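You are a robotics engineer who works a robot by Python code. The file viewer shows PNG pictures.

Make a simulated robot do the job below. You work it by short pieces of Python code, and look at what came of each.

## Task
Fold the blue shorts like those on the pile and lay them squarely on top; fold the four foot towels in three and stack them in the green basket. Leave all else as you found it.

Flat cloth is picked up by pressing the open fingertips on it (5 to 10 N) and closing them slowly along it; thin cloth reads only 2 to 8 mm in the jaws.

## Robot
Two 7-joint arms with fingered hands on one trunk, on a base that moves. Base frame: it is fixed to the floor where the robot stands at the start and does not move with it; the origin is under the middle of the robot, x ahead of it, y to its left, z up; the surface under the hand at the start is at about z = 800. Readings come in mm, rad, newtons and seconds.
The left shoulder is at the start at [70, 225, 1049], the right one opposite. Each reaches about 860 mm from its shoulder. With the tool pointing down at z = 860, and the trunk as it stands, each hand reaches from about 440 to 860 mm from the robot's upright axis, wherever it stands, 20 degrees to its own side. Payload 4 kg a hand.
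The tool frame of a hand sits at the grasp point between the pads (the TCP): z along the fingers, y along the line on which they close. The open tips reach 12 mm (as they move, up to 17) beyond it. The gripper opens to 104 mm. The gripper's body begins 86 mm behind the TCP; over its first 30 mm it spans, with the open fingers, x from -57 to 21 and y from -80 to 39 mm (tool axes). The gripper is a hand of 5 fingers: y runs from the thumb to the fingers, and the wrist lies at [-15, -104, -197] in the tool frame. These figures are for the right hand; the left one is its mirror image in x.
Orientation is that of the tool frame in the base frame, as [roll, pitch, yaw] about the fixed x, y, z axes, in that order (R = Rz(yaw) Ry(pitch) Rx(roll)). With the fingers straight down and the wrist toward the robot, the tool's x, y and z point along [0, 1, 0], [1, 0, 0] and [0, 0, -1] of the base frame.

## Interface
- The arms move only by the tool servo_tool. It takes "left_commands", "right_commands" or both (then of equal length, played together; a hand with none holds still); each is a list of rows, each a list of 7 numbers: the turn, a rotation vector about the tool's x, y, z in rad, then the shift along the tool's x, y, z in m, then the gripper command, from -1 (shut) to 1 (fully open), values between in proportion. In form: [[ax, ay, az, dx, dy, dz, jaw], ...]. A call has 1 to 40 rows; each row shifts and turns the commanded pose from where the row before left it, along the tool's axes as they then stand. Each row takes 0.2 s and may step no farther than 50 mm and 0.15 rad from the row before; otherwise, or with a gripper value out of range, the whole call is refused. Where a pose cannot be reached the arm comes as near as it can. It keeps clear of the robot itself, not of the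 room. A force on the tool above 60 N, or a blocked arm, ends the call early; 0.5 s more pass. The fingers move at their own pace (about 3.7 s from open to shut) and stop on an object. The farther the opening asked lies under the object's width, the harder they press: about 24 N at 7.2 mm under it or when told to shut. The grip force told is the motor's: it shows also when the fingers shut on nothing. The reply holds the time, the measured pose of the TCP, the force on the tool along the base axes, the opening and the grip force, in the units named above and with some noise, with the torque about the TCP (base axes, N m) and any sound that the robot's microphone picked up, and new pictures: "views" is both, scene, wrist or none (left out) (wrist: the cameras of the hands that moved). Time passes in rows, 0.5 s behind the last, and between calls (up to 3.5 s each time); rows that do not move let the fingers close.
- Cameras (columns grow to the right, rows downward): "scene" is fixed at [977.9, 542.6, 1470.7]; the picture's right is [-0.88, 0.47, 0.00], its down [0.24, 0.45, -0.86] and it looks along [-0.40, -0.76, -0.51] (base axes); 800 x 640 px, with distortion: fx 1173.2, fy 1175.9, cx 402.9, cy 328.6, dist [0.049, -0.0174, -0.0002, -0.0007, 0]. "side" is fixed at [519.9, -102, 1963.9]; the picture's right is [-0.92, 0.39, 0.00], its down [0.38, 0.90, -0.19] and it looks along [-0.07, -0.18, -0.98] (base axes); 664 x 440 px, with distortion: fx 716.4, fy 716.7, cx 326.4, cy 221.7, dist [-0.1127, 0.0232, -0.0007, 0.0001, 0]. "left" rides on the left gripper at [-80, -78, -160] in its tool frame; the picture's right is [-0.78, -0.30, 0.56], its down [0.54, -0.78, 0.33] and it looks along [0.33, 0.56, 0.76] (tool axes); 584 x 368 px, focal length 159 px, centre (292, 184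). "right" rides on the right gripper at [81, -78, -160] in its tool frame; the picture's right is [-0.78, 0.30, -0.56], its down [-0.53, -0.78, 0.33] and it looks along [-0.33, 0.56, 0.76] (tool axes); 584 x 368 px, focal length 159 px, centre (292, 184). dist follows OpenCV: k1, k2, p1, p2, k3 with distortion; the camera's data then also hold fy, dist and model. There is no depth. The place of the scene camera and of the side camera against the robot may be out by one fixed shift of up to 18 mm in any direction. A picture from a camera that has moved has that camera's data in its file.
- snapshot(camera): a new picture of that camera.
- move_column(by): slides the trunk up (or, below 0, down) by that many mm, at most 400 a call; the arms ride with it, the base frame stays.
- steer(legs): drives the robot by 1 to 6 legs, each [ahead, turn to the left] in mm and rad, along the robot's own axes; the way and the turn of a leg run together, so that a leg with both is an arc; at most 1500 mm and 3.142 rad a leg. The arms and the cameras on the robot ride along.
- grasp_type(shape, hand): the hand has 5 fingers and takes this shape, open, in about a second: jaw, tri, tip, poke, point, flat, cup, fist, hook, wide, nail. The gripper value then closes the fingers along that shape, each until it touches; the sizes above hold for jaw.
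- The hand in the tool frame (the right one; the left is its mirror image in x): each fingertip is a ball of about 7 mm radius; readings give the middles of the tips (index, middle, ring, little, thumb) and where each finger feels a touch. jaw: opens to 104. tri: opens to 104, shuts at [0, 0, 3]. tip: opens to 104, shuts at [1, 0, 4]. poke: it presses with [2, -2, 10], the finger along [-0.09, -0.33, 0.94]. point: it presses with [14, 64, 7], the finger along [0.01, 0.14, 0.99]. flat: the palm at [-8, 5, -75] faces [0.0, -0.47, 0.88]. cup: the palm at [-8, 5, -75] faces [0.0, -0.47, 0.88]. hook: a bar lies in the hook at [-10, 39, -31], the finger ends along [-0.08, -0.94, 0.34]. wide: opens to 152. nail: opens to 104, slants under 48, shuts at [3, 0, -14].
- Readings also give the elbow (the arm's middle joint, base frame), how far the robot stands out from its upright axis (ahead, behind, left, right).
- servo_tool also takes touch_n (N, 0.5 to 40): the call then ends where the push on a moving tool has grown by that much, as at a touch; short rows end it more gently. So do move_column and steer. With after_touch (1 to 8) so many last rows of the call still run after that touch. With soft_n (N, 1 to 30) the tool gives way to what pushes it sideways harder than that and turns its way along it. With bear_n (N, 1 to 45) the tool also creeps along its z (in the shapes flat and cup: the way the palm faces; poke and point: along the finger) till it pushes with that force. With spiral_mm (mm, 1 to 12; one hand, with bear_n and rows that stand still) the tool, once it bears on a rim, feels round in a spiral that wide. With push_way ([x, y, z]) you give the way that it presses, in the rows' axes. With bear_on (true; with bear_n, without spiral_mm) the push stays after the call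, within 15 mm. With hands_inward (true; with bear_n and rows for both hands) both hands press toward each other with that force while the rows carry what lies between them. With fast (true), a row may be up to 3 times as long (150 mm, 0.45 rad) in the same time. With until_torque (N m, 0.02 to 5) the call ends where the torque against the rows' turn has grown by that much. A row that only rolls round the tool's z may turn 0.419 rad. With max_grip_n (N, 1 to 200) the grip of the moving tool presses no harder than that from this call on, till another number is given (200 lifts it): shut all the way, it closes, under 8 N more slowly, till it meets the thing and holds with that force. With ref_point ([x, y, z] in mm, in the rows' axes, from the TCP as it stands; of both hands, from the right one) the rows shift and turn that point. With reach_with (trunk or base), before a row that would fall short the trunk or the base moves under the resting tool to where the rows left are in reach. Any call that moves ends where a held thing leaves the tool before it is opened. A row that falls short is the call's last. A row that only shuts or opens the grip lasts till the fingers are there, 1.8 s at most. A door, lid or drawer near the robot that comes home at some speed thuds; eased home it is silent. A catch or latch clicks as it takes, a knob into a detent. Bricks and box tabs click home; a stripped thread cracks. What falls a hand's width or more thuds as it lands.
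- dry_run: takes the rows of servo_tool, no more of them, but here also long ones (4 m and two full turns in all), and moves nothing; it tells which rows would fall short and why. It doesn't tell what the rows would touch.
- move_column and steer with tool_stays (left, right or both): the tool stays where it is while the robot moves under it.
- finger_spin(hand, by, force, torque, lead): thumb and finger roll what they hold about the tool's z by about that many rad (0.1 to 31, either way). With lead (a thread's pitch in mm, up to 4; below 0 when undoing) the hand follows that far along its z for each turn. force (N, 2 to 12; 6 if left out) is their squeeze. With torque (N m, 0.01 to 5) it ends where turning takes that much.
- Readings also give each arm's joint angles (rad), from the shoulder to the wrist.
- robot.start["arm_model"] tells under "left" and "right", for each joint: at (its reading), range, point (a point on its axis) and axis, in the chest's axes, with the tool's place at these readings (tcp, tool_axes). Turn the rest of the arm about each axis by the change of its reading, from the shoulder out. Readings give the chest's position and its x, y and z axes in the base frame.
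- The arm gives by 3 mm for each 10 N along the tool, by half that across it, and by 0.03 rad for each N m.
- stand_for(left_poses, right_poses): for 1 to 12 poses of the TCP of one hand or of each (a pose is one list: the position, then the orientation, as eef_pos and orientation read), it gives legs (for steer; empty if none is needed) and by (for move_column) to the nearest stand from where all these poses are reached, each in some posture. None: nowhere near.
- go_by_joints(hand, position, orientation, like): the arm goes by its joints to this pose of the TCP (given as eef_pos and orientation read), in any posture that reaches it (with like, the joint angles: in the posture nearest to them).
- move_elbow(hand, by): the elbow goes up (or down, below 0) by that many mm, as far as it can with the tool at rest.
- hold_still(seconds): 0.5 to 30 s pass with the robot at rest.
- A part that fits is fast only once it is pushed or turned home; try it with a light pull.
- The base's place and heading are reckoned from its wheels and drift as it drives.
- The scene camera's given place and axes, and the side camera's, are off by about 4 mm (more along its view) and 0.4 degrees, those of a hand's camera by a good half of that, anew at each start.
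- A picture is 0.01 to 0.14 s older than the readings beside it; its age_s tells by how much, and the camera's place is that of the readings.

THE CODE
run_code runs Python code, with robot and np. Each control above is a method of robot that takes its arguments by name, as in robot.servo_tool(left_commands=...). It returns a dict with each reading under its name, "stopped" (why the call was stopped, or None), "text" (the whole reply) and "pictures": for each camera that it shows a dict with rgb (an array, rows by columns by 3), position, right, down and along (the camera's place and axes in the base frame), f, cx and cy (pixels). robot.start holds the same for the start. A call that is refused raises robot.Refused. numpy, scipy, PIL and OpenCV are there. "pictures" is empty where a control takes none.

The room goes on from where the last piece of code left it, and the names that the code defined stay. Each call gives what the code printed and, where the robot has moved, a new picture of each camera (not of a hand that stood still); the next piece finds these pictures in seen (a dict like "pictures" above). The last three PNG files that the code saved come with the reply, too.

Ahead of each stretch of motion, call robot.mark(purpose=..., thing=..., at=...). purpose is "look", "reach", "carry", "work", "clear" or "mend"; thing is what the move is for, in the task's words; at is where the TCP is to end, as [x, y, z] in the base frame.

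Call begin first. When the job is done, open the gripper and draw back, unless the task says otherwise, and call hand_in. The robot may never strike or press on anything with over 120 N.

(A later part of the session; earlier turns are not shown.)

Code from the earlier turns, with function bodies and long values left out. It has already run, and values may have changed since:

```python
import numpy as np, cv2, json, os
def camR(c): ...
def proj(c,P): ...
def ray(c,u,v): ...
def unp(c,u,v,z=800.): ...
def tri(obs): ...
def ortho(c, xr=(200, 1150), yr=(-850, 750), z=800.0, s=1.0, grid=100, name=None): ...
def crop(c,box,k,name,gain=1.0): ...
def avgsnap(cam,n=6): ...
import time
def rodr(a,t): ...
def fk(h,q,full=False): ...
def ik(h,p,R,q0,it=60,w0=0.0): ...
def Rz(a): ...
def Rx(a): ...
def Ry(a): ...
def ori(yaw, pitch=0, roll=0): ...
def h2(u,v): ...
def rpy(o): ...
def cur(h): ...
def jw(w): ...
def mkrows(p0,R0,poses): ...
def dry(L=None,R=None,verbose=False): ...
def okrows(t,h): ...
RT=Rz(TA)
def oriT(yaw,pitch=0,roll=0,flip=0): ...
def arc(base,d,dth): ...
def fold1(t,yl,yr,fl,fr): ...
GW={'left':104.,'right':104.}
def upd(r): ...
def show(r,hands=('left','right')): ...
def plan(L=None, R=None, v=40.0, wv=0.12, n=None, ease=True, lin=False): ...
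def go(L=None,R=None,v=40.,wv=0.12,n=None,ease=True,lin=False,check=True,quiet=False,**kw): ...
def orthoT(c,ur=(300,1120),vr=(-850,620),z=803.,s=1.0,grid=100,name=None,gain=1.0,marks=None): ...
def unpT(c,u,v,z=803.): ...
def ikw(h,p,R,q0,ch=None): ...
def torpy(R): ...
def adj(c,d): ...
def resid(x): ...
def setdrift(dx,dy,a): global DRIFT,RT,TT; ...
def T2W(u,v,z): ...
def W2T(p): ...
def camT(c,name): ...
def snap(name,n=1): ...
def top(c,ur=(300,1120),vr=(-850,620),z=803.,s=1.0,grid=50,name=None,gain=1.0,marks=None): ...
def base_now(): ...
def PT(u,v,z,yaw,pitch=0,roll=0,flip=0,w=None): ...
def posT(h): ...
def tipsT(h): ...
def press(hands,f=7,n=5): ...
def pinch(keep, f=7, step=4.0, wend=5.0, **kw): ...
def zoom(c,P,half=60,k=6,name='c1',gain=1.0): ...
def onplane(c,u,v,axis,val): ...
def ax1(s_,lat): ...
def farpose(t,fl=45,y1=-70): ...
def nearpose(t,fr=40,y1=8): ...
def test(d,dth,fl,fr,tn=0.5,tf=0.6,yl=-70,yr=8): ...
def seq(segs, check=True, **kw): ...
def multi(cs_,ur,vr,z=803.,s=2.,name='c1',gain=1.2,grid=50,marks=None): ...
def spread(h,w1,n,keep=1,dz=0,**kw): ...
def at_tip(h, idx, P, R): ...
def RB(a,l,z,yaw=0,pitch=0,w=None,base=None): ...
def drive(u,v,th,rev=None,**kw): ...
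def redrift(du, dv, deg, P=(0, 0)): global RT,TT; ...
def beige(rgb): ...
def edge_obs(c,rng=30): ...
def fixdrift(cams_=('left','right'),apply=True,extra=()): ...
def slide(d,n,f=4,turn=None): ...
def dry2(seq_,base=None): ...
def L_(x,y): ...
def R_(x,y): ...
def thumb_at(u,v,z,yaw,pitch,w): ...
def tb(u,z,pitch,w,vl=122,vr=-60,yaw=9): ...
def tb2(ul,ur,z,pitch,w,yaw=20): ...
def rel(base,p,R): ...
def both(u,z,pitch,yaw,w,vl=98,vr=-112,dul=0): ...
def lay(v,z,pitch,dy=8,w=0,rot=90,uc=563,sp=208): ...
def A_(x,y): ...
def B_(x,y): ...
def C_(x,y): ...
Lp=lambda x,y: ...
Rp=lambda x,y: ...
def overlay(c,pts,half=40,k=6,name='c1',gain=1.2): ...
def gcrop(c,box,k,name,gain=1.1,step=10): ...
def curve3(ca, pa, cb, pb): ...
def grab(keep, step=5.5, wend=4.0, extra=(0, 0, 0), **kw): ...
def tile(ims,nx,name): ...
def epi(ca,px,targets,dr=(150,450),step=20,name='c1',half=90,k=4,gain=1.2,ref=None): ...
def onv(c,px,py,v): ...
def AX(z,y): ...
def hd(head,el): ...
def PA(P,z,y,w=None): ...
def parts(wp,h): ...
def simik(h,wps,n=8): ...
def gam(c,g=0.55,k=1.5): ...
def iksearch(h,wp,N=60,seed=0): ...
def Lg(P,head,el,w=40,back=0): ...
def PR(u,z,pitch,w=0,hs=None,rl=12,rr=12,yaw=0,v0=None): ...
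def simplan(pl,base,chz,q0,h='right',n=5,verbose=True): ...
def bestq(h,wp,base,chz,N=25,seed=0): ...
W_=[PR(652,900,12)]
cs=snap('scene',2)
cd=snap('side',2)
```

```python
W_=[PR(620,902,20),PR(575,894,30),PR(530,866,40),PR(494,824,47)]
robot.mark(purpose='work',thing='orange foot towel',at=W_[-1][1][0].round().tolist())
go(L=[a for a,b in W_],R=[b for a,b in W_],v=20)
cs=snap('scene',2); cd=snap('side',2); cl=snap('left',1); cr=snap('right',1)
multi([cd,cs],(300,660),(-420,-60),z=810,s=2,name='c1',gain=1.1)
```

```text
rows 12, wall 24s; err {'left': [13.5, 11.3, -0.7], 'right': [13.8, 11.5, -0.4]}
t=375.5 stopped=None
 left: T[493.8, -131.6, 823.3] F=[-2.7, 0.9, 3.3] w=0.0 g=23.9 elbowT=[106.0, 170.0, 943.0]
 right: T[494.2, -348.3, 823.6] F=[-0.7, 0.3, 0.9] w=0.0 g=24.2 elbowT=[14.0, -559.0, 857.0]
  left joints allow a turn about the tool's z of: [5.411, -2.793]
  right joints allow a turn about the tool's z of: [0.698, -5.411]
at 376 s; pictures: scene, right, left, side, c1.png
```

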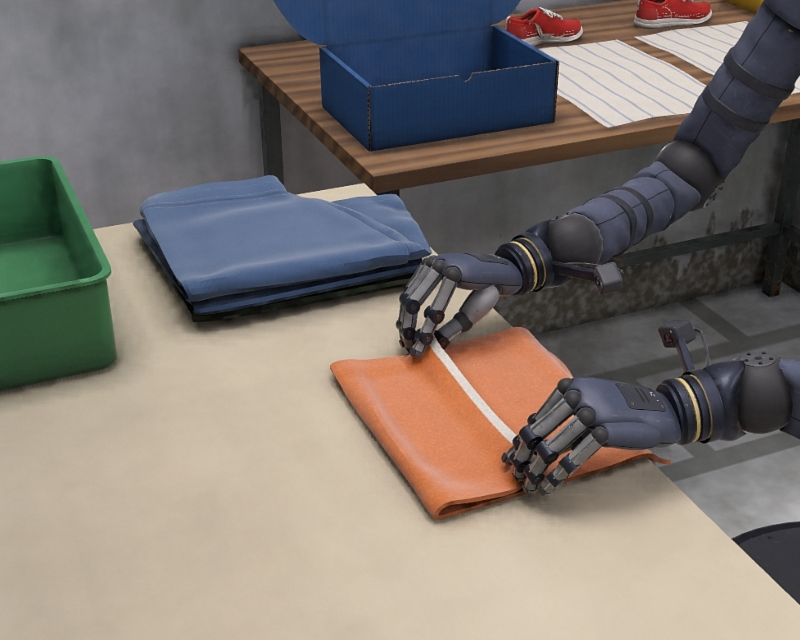

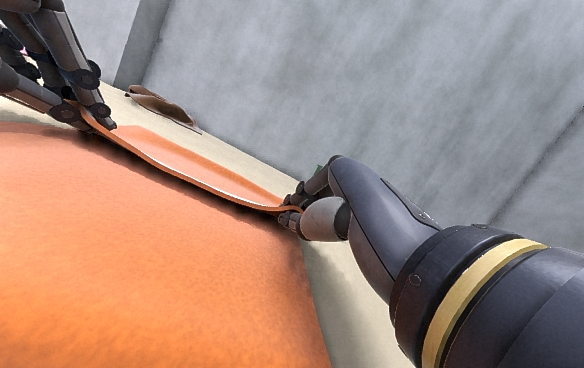

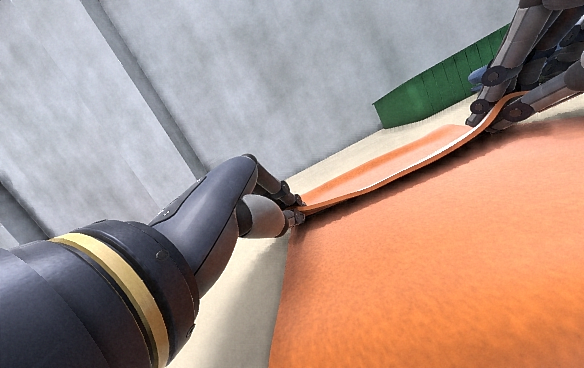

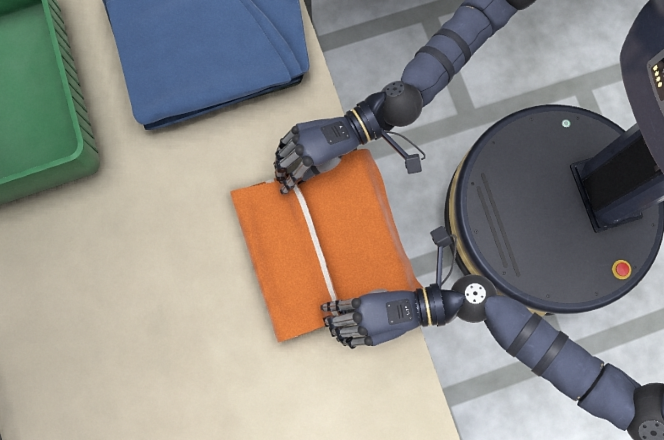

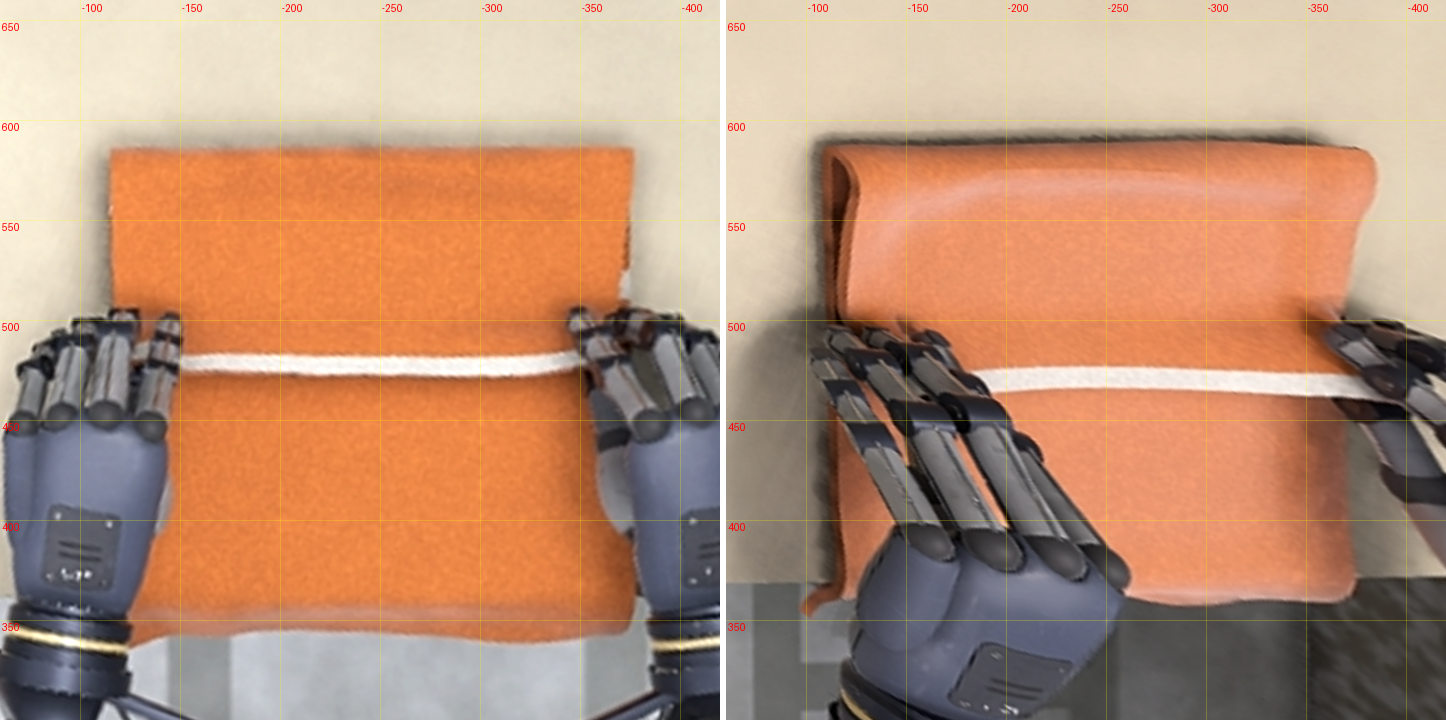

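```python
def TH(u,z,pitch,w,vl,vr,rl=0,rr=0,ul=0,ur=0,yaw=0):
    out=[]
    for v,ro,du,yw in ((vl,-rl,ul,-yaw),(vr,rr,ur,yaw)):
        R=oriT(yw,pitch,ro); out.append((T2W(u+du,v,z)-R@np.array([0,-(w/2+7),3]),R,w))
    return tuple(out)
def go2(W_,**kw): return go(L=[a for a,b in W_],R=[b for a,b in W_],**kw)
print(tipsT('left')[4],tipsT('right')[4])
robot.mark(purpose='reach',thing='orange foot towel',at=T2W(350,-357,800).round().tolist())
seq([(*TH(489,814.5,47,20,-132,-348,12,12),4)])
W_=[TH(452,816,50,30,-133,-349,10,10),TH(380,822,62,42,-136,-353,6,6),TH(320,805,78,48,-140,-357,2,2),TH(320,770,85,50,-140,-357),TH(350,766,85,50,-140,-357)]
go2(W_,v=25)
cs=snap('scene',1); cd=snap('side',1); cl=snap('left',2); cr=snap('right',2)
multi([cd,cs],(300,660),(-420,-60),z=810,s=2,name='c1',gain=1.1)
```

```text
[ 494.1 -131.6  819.2] [ 492.8 -346.7  817.7]
wall 7s
t=376.8 stopped=None
 left: T[498.8, -130.8, 828.9] F=[-2.6, -1.1, 1.4] w=18.8 g=0.0 elbowT=[109.0, 170.0, 946.0]
 right: T[498.1, -348.3, 828.3] F=[-1.2, 0.3, -0.4] w=19.6 g=0.1 elbowT=[19.0, -557.0, 859.0]
  left joints allow a turn about the tool's z of: [5.411, -2.967]
  right joints allow a turn about the tool's z of: [0.698, -5.411]
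rows 12, wall 13s; err {'left': [13.3, 11.3, 0.7], 'right': [13.9, 11.4, 0.6]}
t=379.7 stopped=None
 left: T[349.5, -140.0, 798.8] F=[-3.9, -0.5, 2.0] w=48.4 g=0.0 elbowT=[35.0, 117.0, 871.0]
 right: T[350.0, -356.9, 798.7] F=[-2.1, 0.9, -1.1] w=48.8 g=0.1 elbowT=[-82.0, -544.0, 838.0]
  left joints allow a turn about the tool's z of: [4.363, -1.222]
  right joints allow a turn about the tool's z of: [1.222, -2.269]
at 380 s; pictures: scene, right, left, side, c1.png
```

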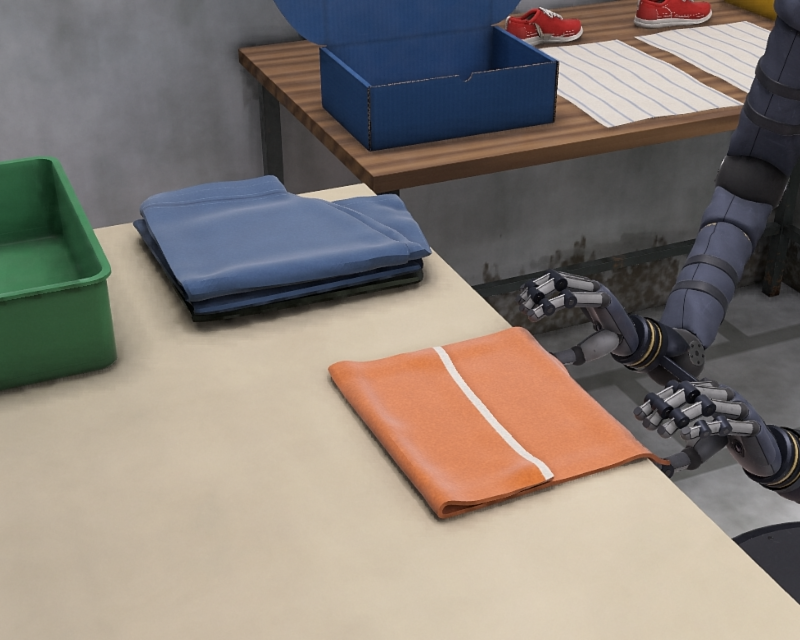

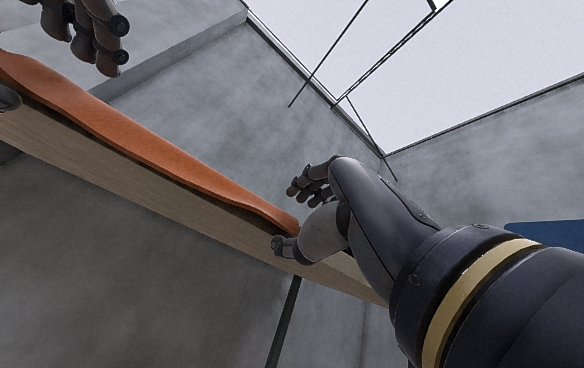

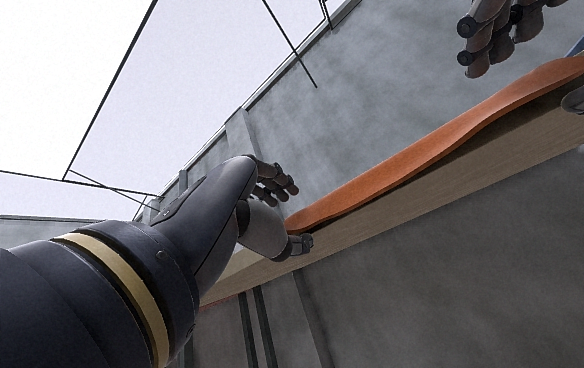

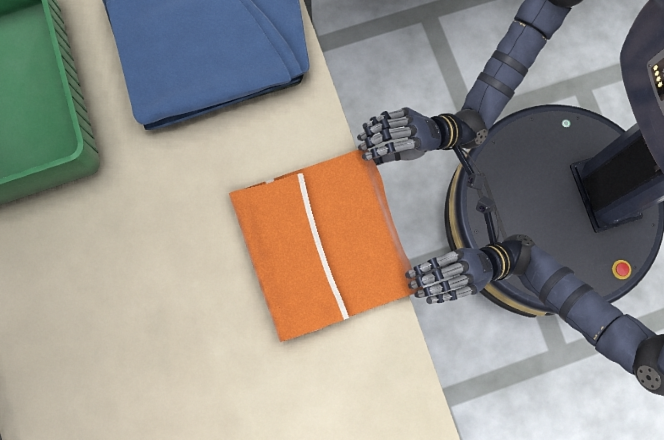

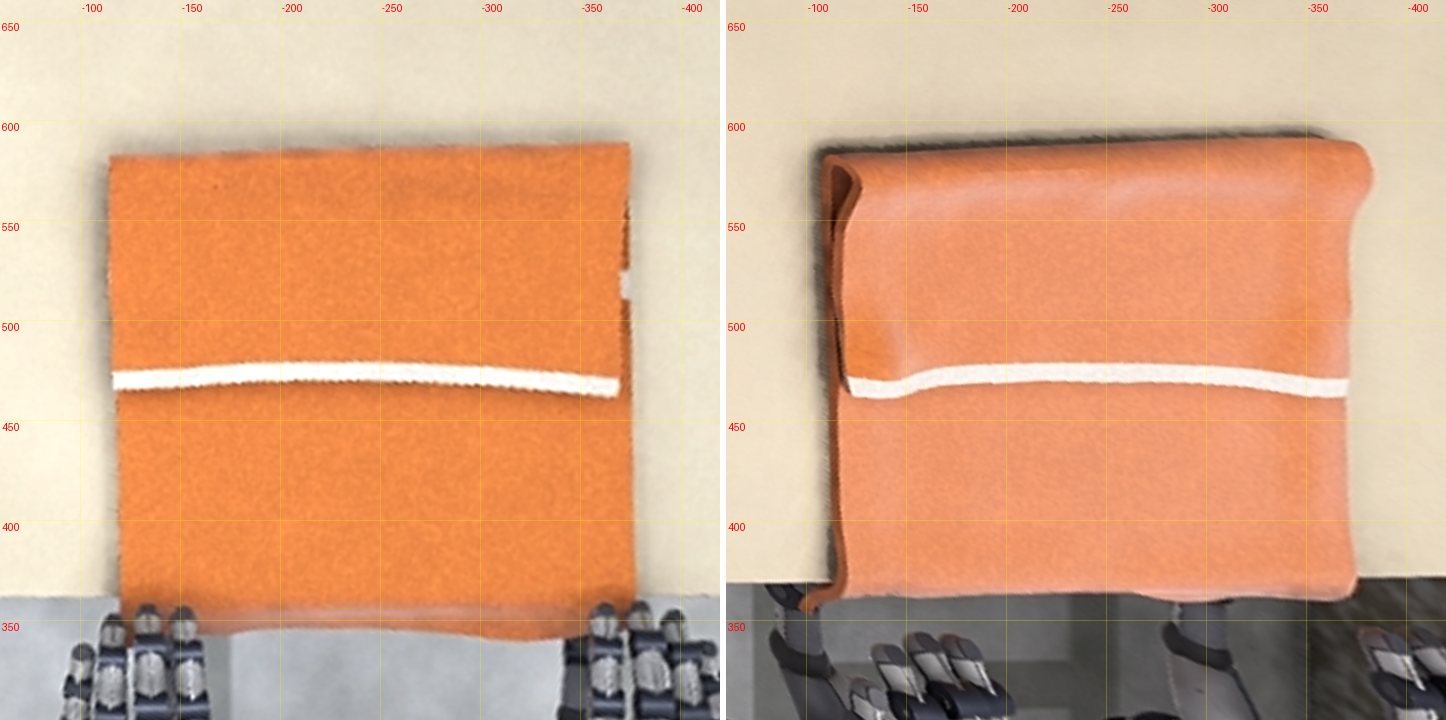

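```python
grab({'left':0,'right':0},extra=(-1.5,0,3))
cl=snap('left',2); cr=snap('right',2)
tile([gcrop(gam(cl,0.7,1.3),(240,150,380,280),5,'c1',1.0),gcrop(gam(cr,0.7,1.3),(204,150,344,280),5,'c1',1.0)],2,'c1')
```

```text
t=385.1 stopped=None
 left: T[347.3, -140.5, 801.8] F=[-2.5, 0.9, 2.7] w=4.0 g=24.1 elbowT=[34.0, 119.0, 872.0]
 right: T[347.8, -357.7, 802.8] F=[-2.4, -0.4, 1.7] w=0.0 g=23.6 elbowT=[-84.0, -547.0, 838.0]
  left_mean force: [-2.5, 0.98, 2.66]
  right_mean force: [-2.41, -0.01, 1.71]
  left joints allow a turn about the tool's z of: [4.363, -1.222]
  right joints allow a turn about the tool's z of: [1.222, -2.269]
wall 30
at 385 s; pictures: scene, right, left, side, c1.png
```

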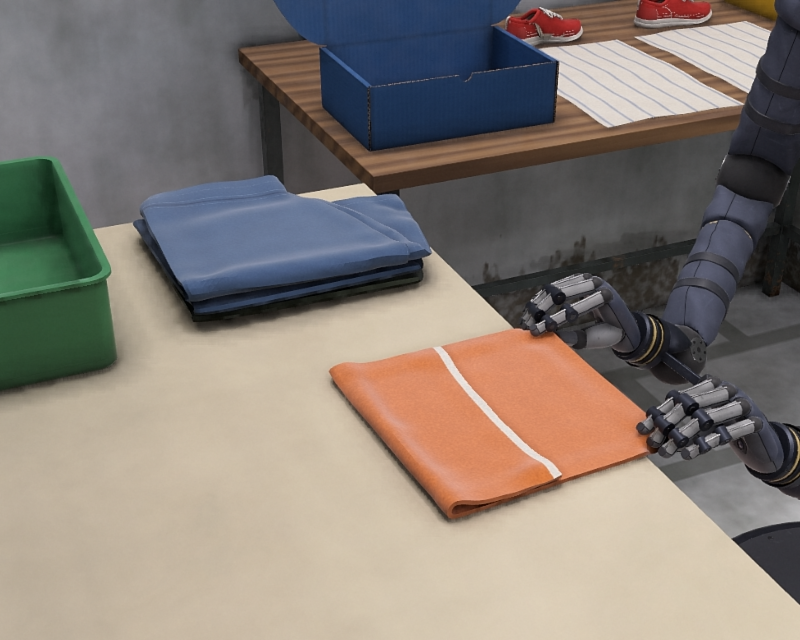

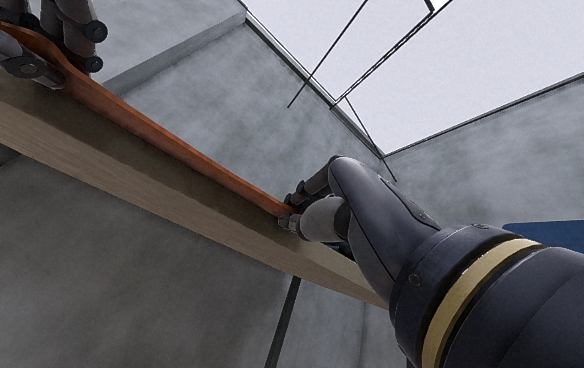

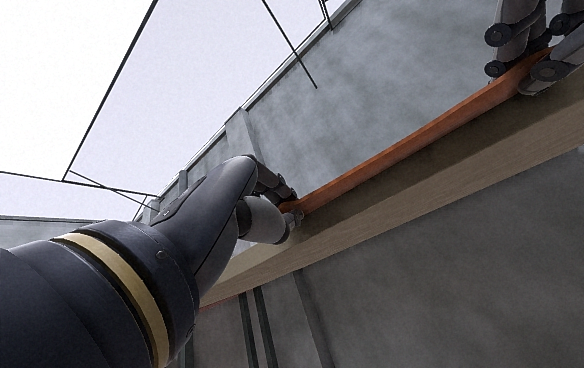

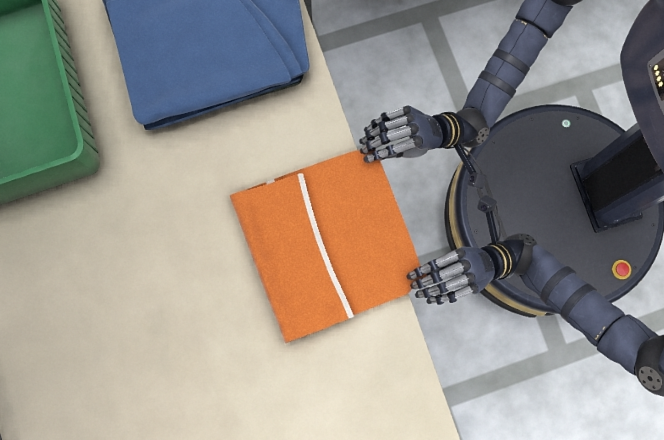

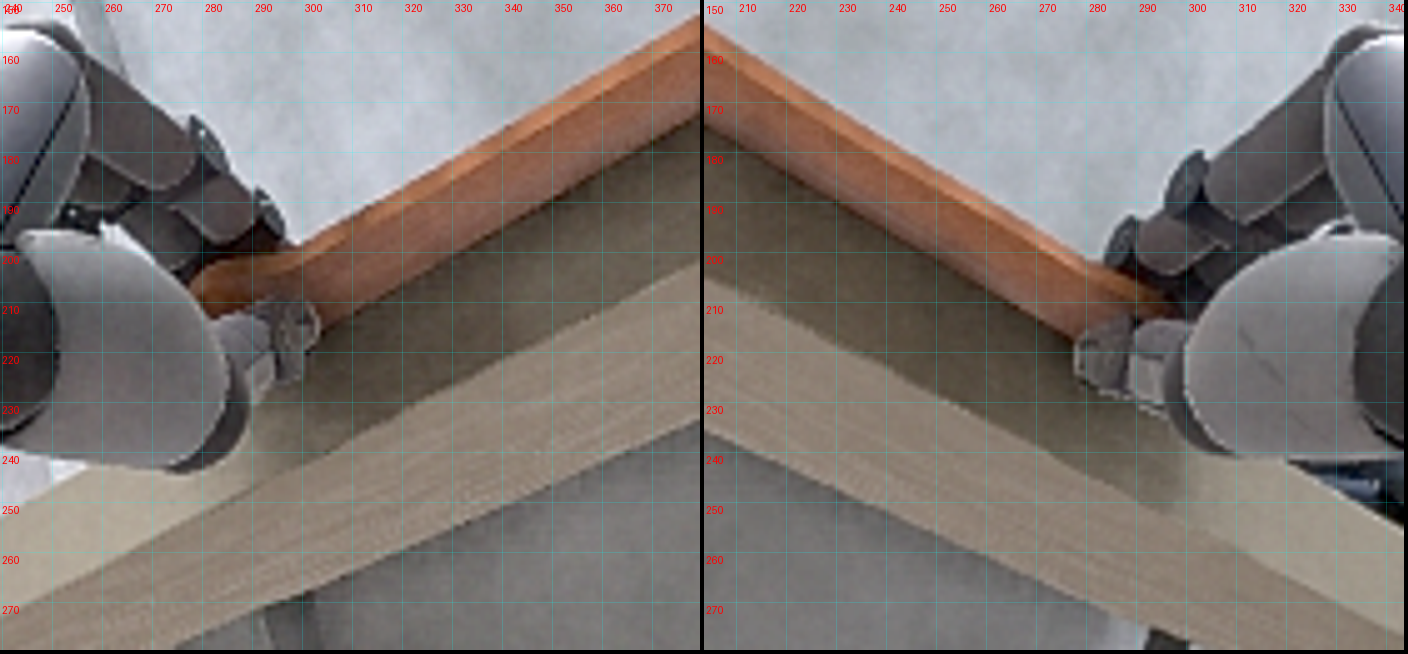

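```python
cs=snap('scene',2); cd=snap('side',2)
multi([cd],(300,620),(-420,-80),z=810,s=3,name='c1',gain=1.1,grid=25)
print(tipsT('left'),tipsT('right'))
```

```text
[[ 351.6 -144.3  813.4]
 [ 349.4 -128.8  809.4]
 [ 348.7 -112.   807. ]
 [ 335.7  -97.2  809.4]
 [ 346.9 -139.9  799.7]] [[ 354.3 -352.   810.2]
 [ 353.1 -367.7  805.8]
 [ 348.4 -385.4  802.8]
 [ 336.6 -400.6  804.6]
 [ 351.1 -357.6  794.6]]
at 385 s; pictures: c1.png
```

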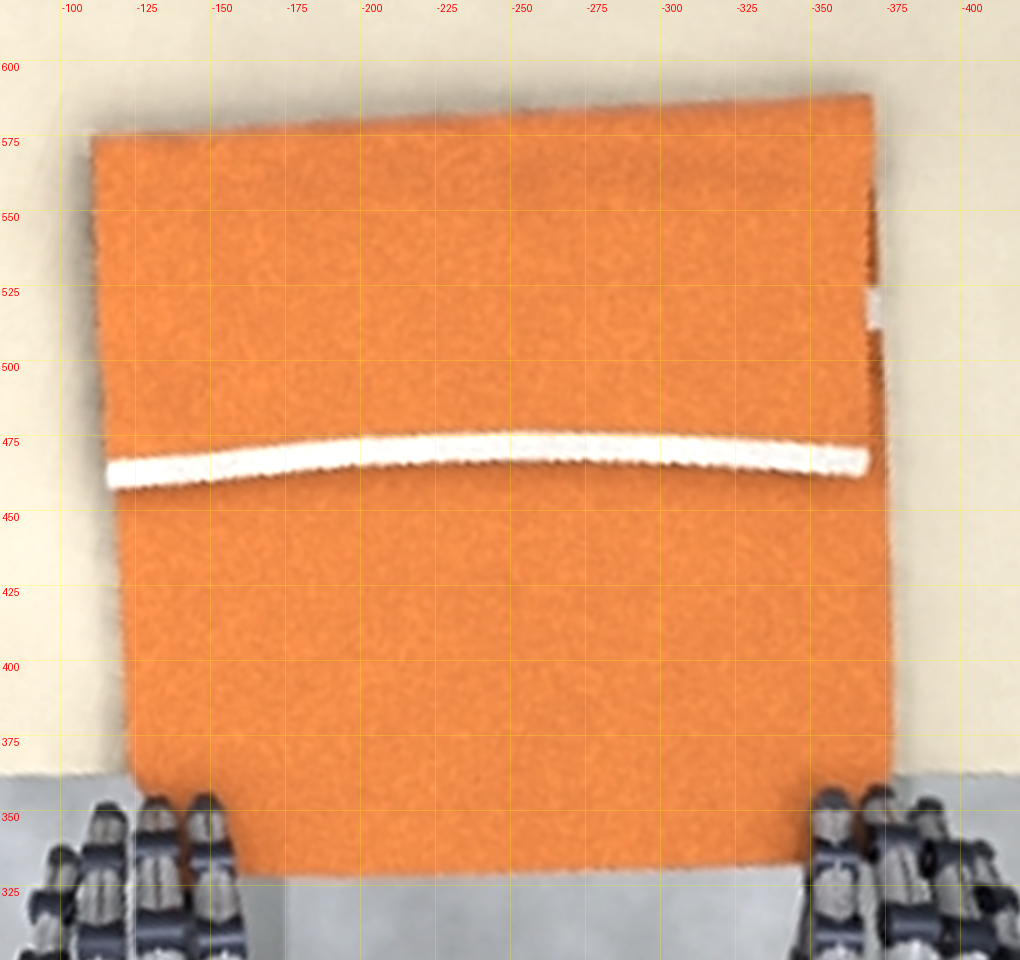

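```python
def FB(ul,ur,z,pitch,dv): return (PT(ul,-140.5+dv,z,0,pitch,w=0),PT(ur,-357.7+dv,z,0,pitch,w=0))
W_=[FB(357,358,843,68,0),FB(397,402,890,45,2),FB(453,461,903,20,4),FB(511,523,878,-3,7),FB(537,550,850,-15,8),FB(544,558,830,-19,8)]
robot.mark(purpose='work',thing='orange foot towel',at=W_[-1][1][0].round().tolist())
go2(W_,v=22)
cs=snap('scene',2); cd=snap('side',2); cl=snap('left',1); cr=snap('right',1)
multi([cd,cs],(380,660),(-420,-60),z=815,s=2,name='c1',gain=1.1)
```

```text
rows 18, wall 31s; err {'left': [14.3, 9.9, 0.2], 'right': [14.0, 12.1, -1.3]}
t=389.3 stopped=None
 left: T[544.7, -134.0, 830.2] F=[-1.3, -2.6, 2.3] w=3.6 g=24.1 elbowT=[232.0, 20.0, 1029.0]
 right: T[558.3, -348.9, 828.7] F=[-0.7, 0.7, 0.4] w=0.0 g=24.2 elbowT=[225.0, -447.0, 1042.0]
  left joints allow a turn about the tool's z of: [0.873, -0.698]
  right joints allow a turn about the tool's z of: [0.349, -0.524]
at 389 s; pictures: scene, right, left, side, c1.png
```

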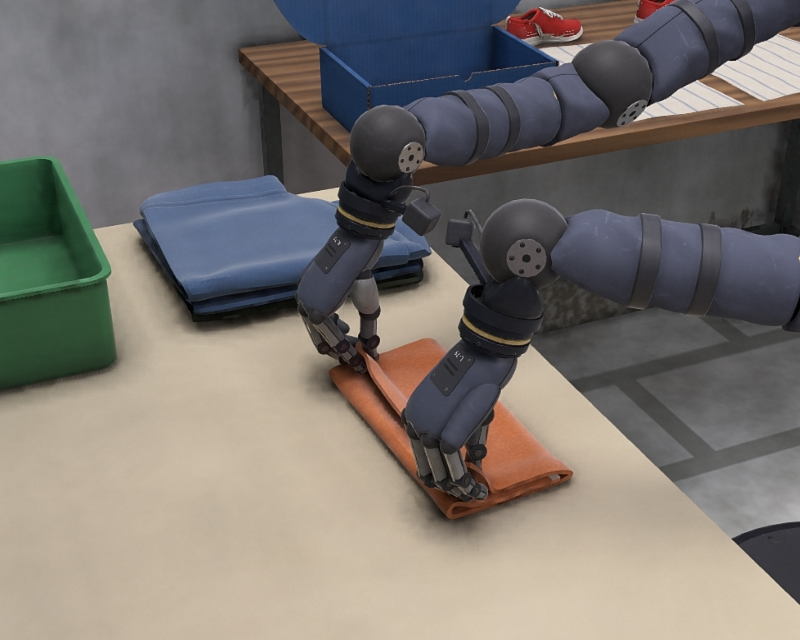

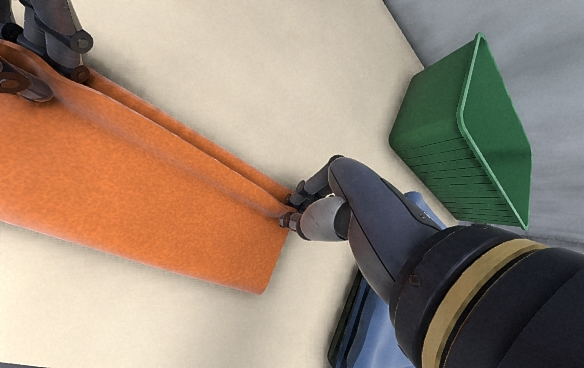

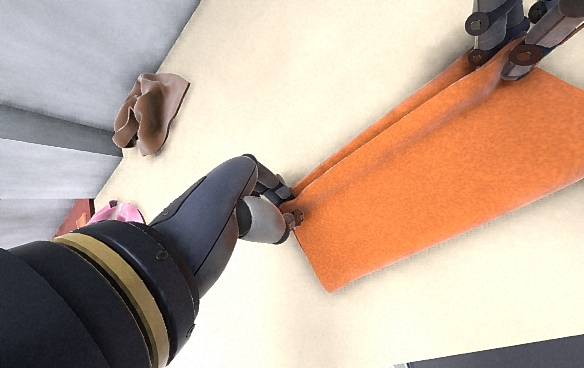

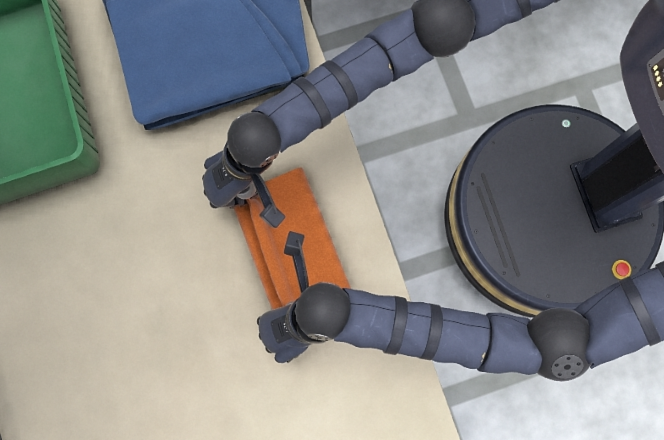

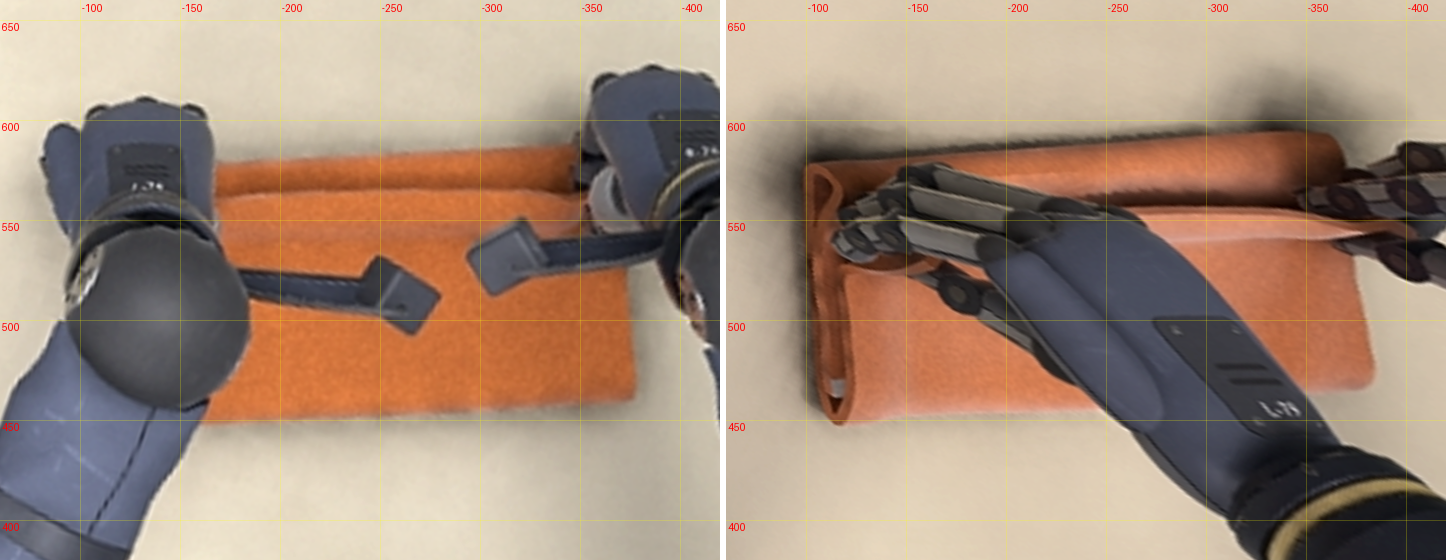

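```python
tl,tr=tipsT('left')[4],tipsT('right')[4]; print(tl,tr)
def TH2(ul,ur,z,pitch,w,vl,vr): return TH(0,z,pitch,w,vl,vr,ul=ul,ur=ur)
seq([(*TH2(tl[0],tr[0],828,-4,22,tl[1],tr[1]),4),(*TH2(tl[0],tr[0],825,0,52,tl[1],tr[1]),6)])
press(['left','right'],4,4)
cs=snap('scene',1); cd=snap('side',1)
multi([cd,cs],(380,660),(-420,-60),z=815,s=2,name='c1',gain=1.1)
```

```text
[ 542.3 -134.   830.1] [ 552.3 -348.5  827.7]
wall 15s
t=391.9 stopped=None
 left: T[575.6, -133.2, 827.7] F=[-3.3, -1.7, 1.8] w=49.6 g=0.1 elbowT=[212.0, 49.0, 998.0]
 right: T[585.7, -348.4, 827.7] F=[-1.1, -0.8, 0.0] w=50.8 g=0.2 elbowT=[197.0, -480.0, 984.0]
  left joints allow a turn about the tool's z of: [1.222, -1.047]
  right joints allow a turn about the tool's z of: [0.873, -0.873]
t=393.2 stopped=None
 left: T[575.8, -133.4, 825.4] F=[-3.6, -1.3, 2.7] w=50.8 g=0.1 elbowT=[212.0, 48.0, 997.0]
 right: T[586.1, -348.8, 822.0] F=[-0.5, 1.0, 0.9] w=51.2 g=0.1 elbowT=[196.0, -480.0, 984.0]
  left_mean force: [-3.53, -1.44, 2.2]
  right_mean force: [-0.64, 0.49, 0.6]
  left joints allow a turn about the tool's z of: [1.222, -1.047]
  right joints allow a turn about the tool's z of: [0.873, -0.873]
at 393 s; pictures: scene, right, left, side, c1.png
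```

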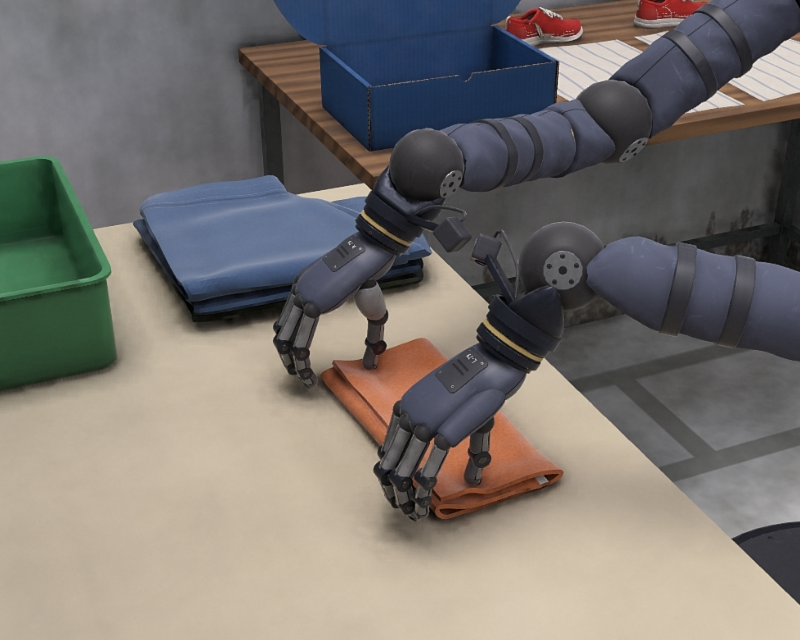

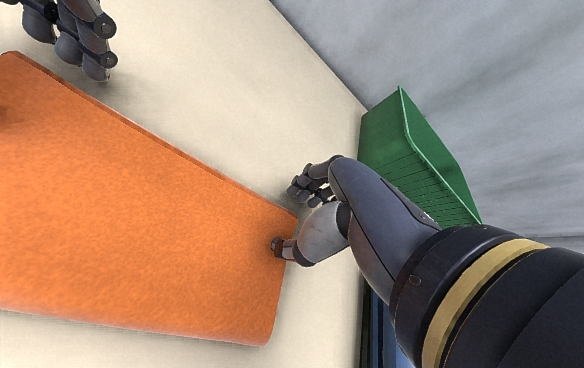

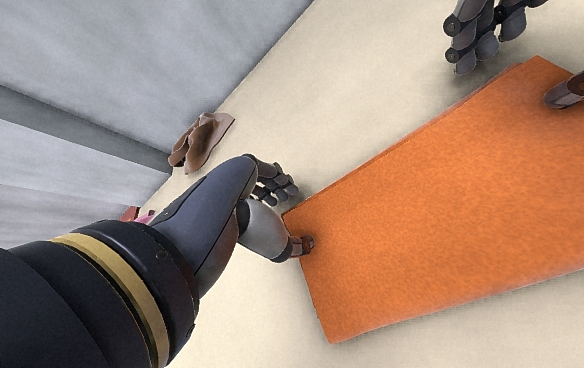

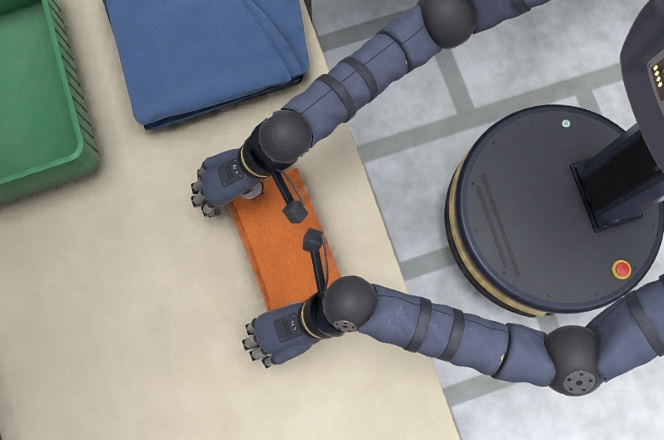

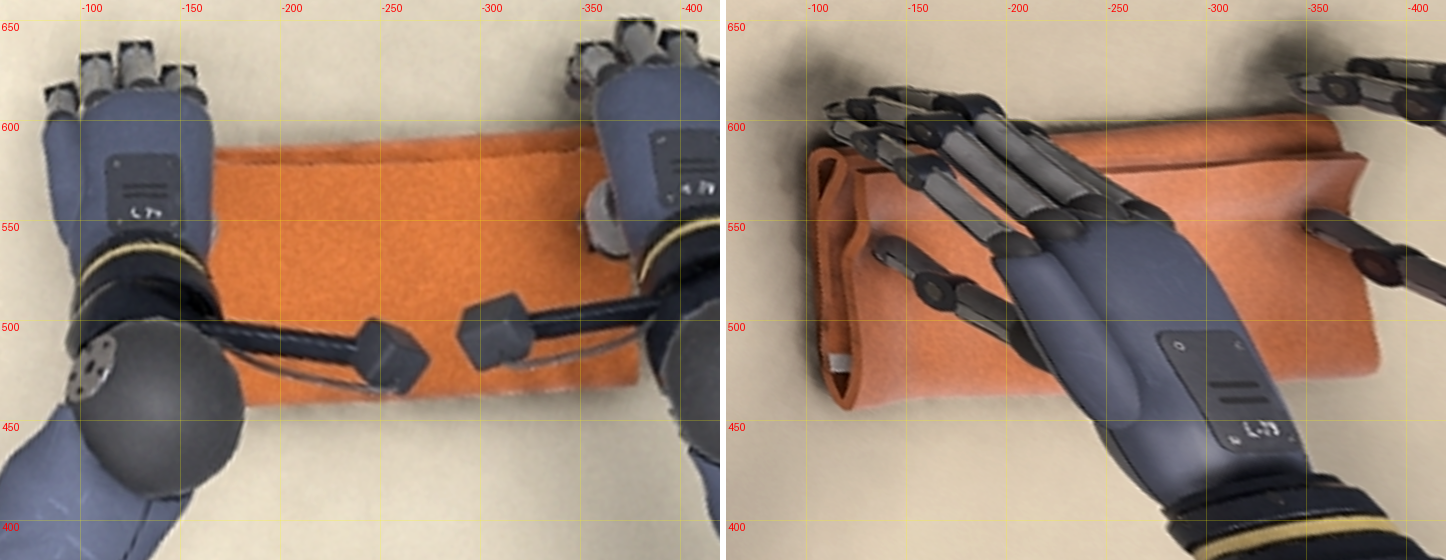

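```python
def slide(d,n,f=4,pre=0):
    rows={}
    sp=np.ones(n); sp[[0,-1]]=0.5; sp/=sp.sum(); sp=np.r_[np.zeros(pre),sp]
    for h,dd in d.items():
        p,R=cur(h); dl=R.T@RT@np.array([dd[0],dd[1],0.])/1000; dl[2]=0
        rows[h+'_commands']=[[0,0,0,*(dl*k),jw(GW[h])] for k in sp]
    t0=time.time(); r=upd(robot.servo_tool(**rows,bear_n=f)); show(r,tuple(d)); print(round(time.time()-t0)); return r
robot.mark(purpose='work',thing='orange foot towel',at=T2W(440,-349,821).round().tolist())
slide({'left':(-133,-3),'right':(-144,-3)},10,f=5,pre=3)
cs=snap('scene',1); cd=snap('side',1)
multi([cd,cs],(280,560),(-420,-60),z=815,s=2,name='c1',gain=1.1)
```

```text
t=396.2 stopped=None
 left: T[441.8, -135.8, 820.9] F=[1.4, -1.9, 3.2] w=52.0 g=0.1 elbowT=[151.0, 115.0, 946.0]
 right: T[442.6, -351.5, 819.0] F=[0.1, 0.1, 4.8] w=52.4 g=0.1 elbowT=[108.0, -542.0, 902.0]
  left joints allow a turn about the tool's z of: [2.618, -2.443]
  right joints allow a turn about the tool's z of: [1.222, -2.443]
22
at 396 s; pictures: scene, right, left, side, c1.png
```

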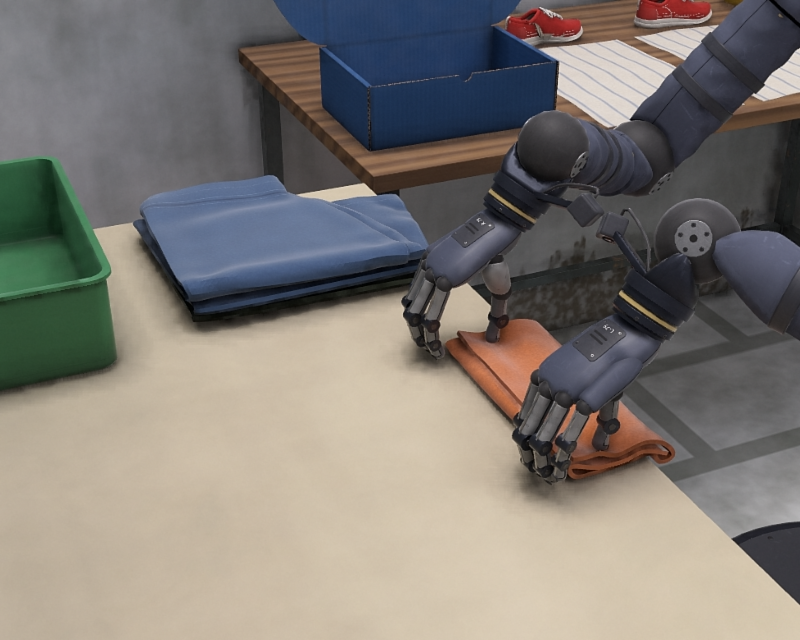

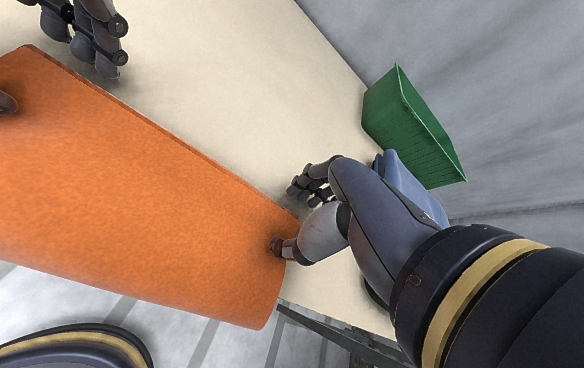

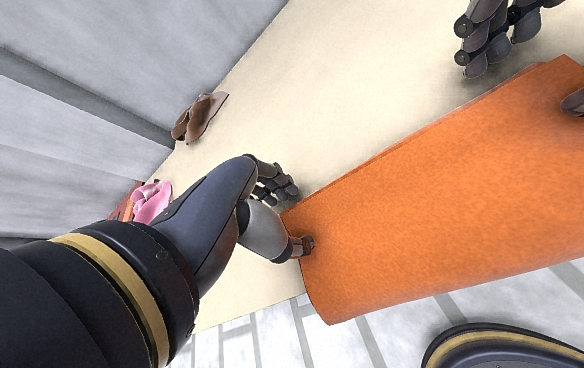

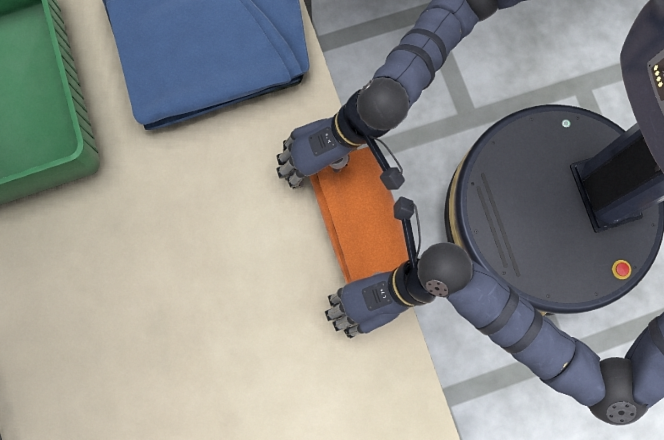

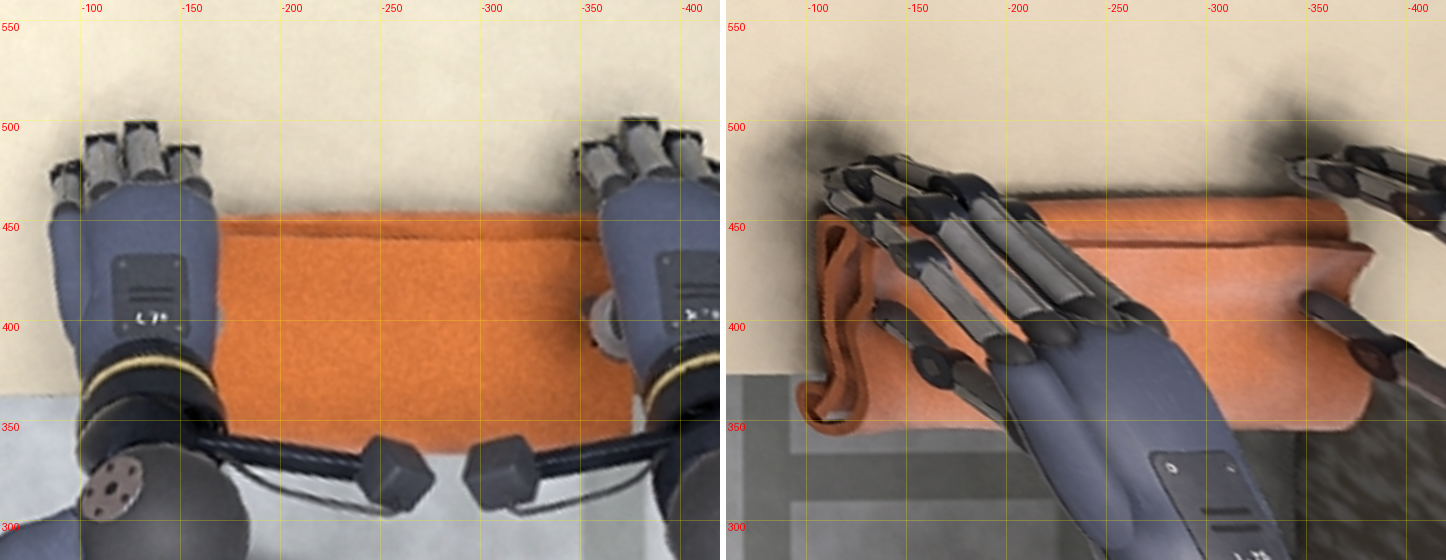

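```python
gcrop(cs,(560,410,700,490),8,'c2',1.2)
print([onv(cs,*p,-117).round() for p in ((675,452),(667,464),(660,462))])
VC=-246.5; hs=78
W_=[TH(400,842,8,55,VC+105,VC-105,2,2),TH(345,845,40,58,VC+92,VC-92,8,8),TH(303,805,72,62,VC+hs,VC-hs,12,12),TH(308,762,85,62,VC+hs,VC-hs,12,12),TH(351,759,85,62,VC+hs,VC-hs,12,12)]
robot.mark(purpose='reach',thing='orange foot towel',at=W_[-1][1][0].round().tolist())
go2(W_,v=28,wv=0.14)
cl=snap('left',2); cr=snap('right',2)
tile([gcrop(gam(cl,0.7,1.3),(220,130,400,290),4,'c1',1.0),gcrop(gam(cr,0.7,1.3),(184,130,364,290),4,'c1',1.0)],2,'c1')
```

```text
[array([ 335., -117.,  804.]), array([ 342., -117.,  792.]), array([ 351., -117.,  797.])]
rows 15, wall 9s; err {'left': [13.8, 11.6, -1.6], 'right': [12.6, 11.2, -3.3]}
t=399.9 stopped=None
 left: T[351.5, -167.6, 795.5] F=[-2.6, 0.4, 2.2] w=60.0 g=0.2 elbowT=[15.0, 120.0, 865.0]
 right: T[350.3, -325.2, 793.8] F=[-2.8, -0.2, -1.3] w=61.2 g=0.0 elbowT=[-59.0, -563.0, 844.0]
  left joints allow a turn about the tool's z of: [1.571, -1.222]
  right joints allow a turn about the tool's z of: [1.047, -2.618]
at 400 s; pictures: scene, right, left, side, c2.png, c1.png
```

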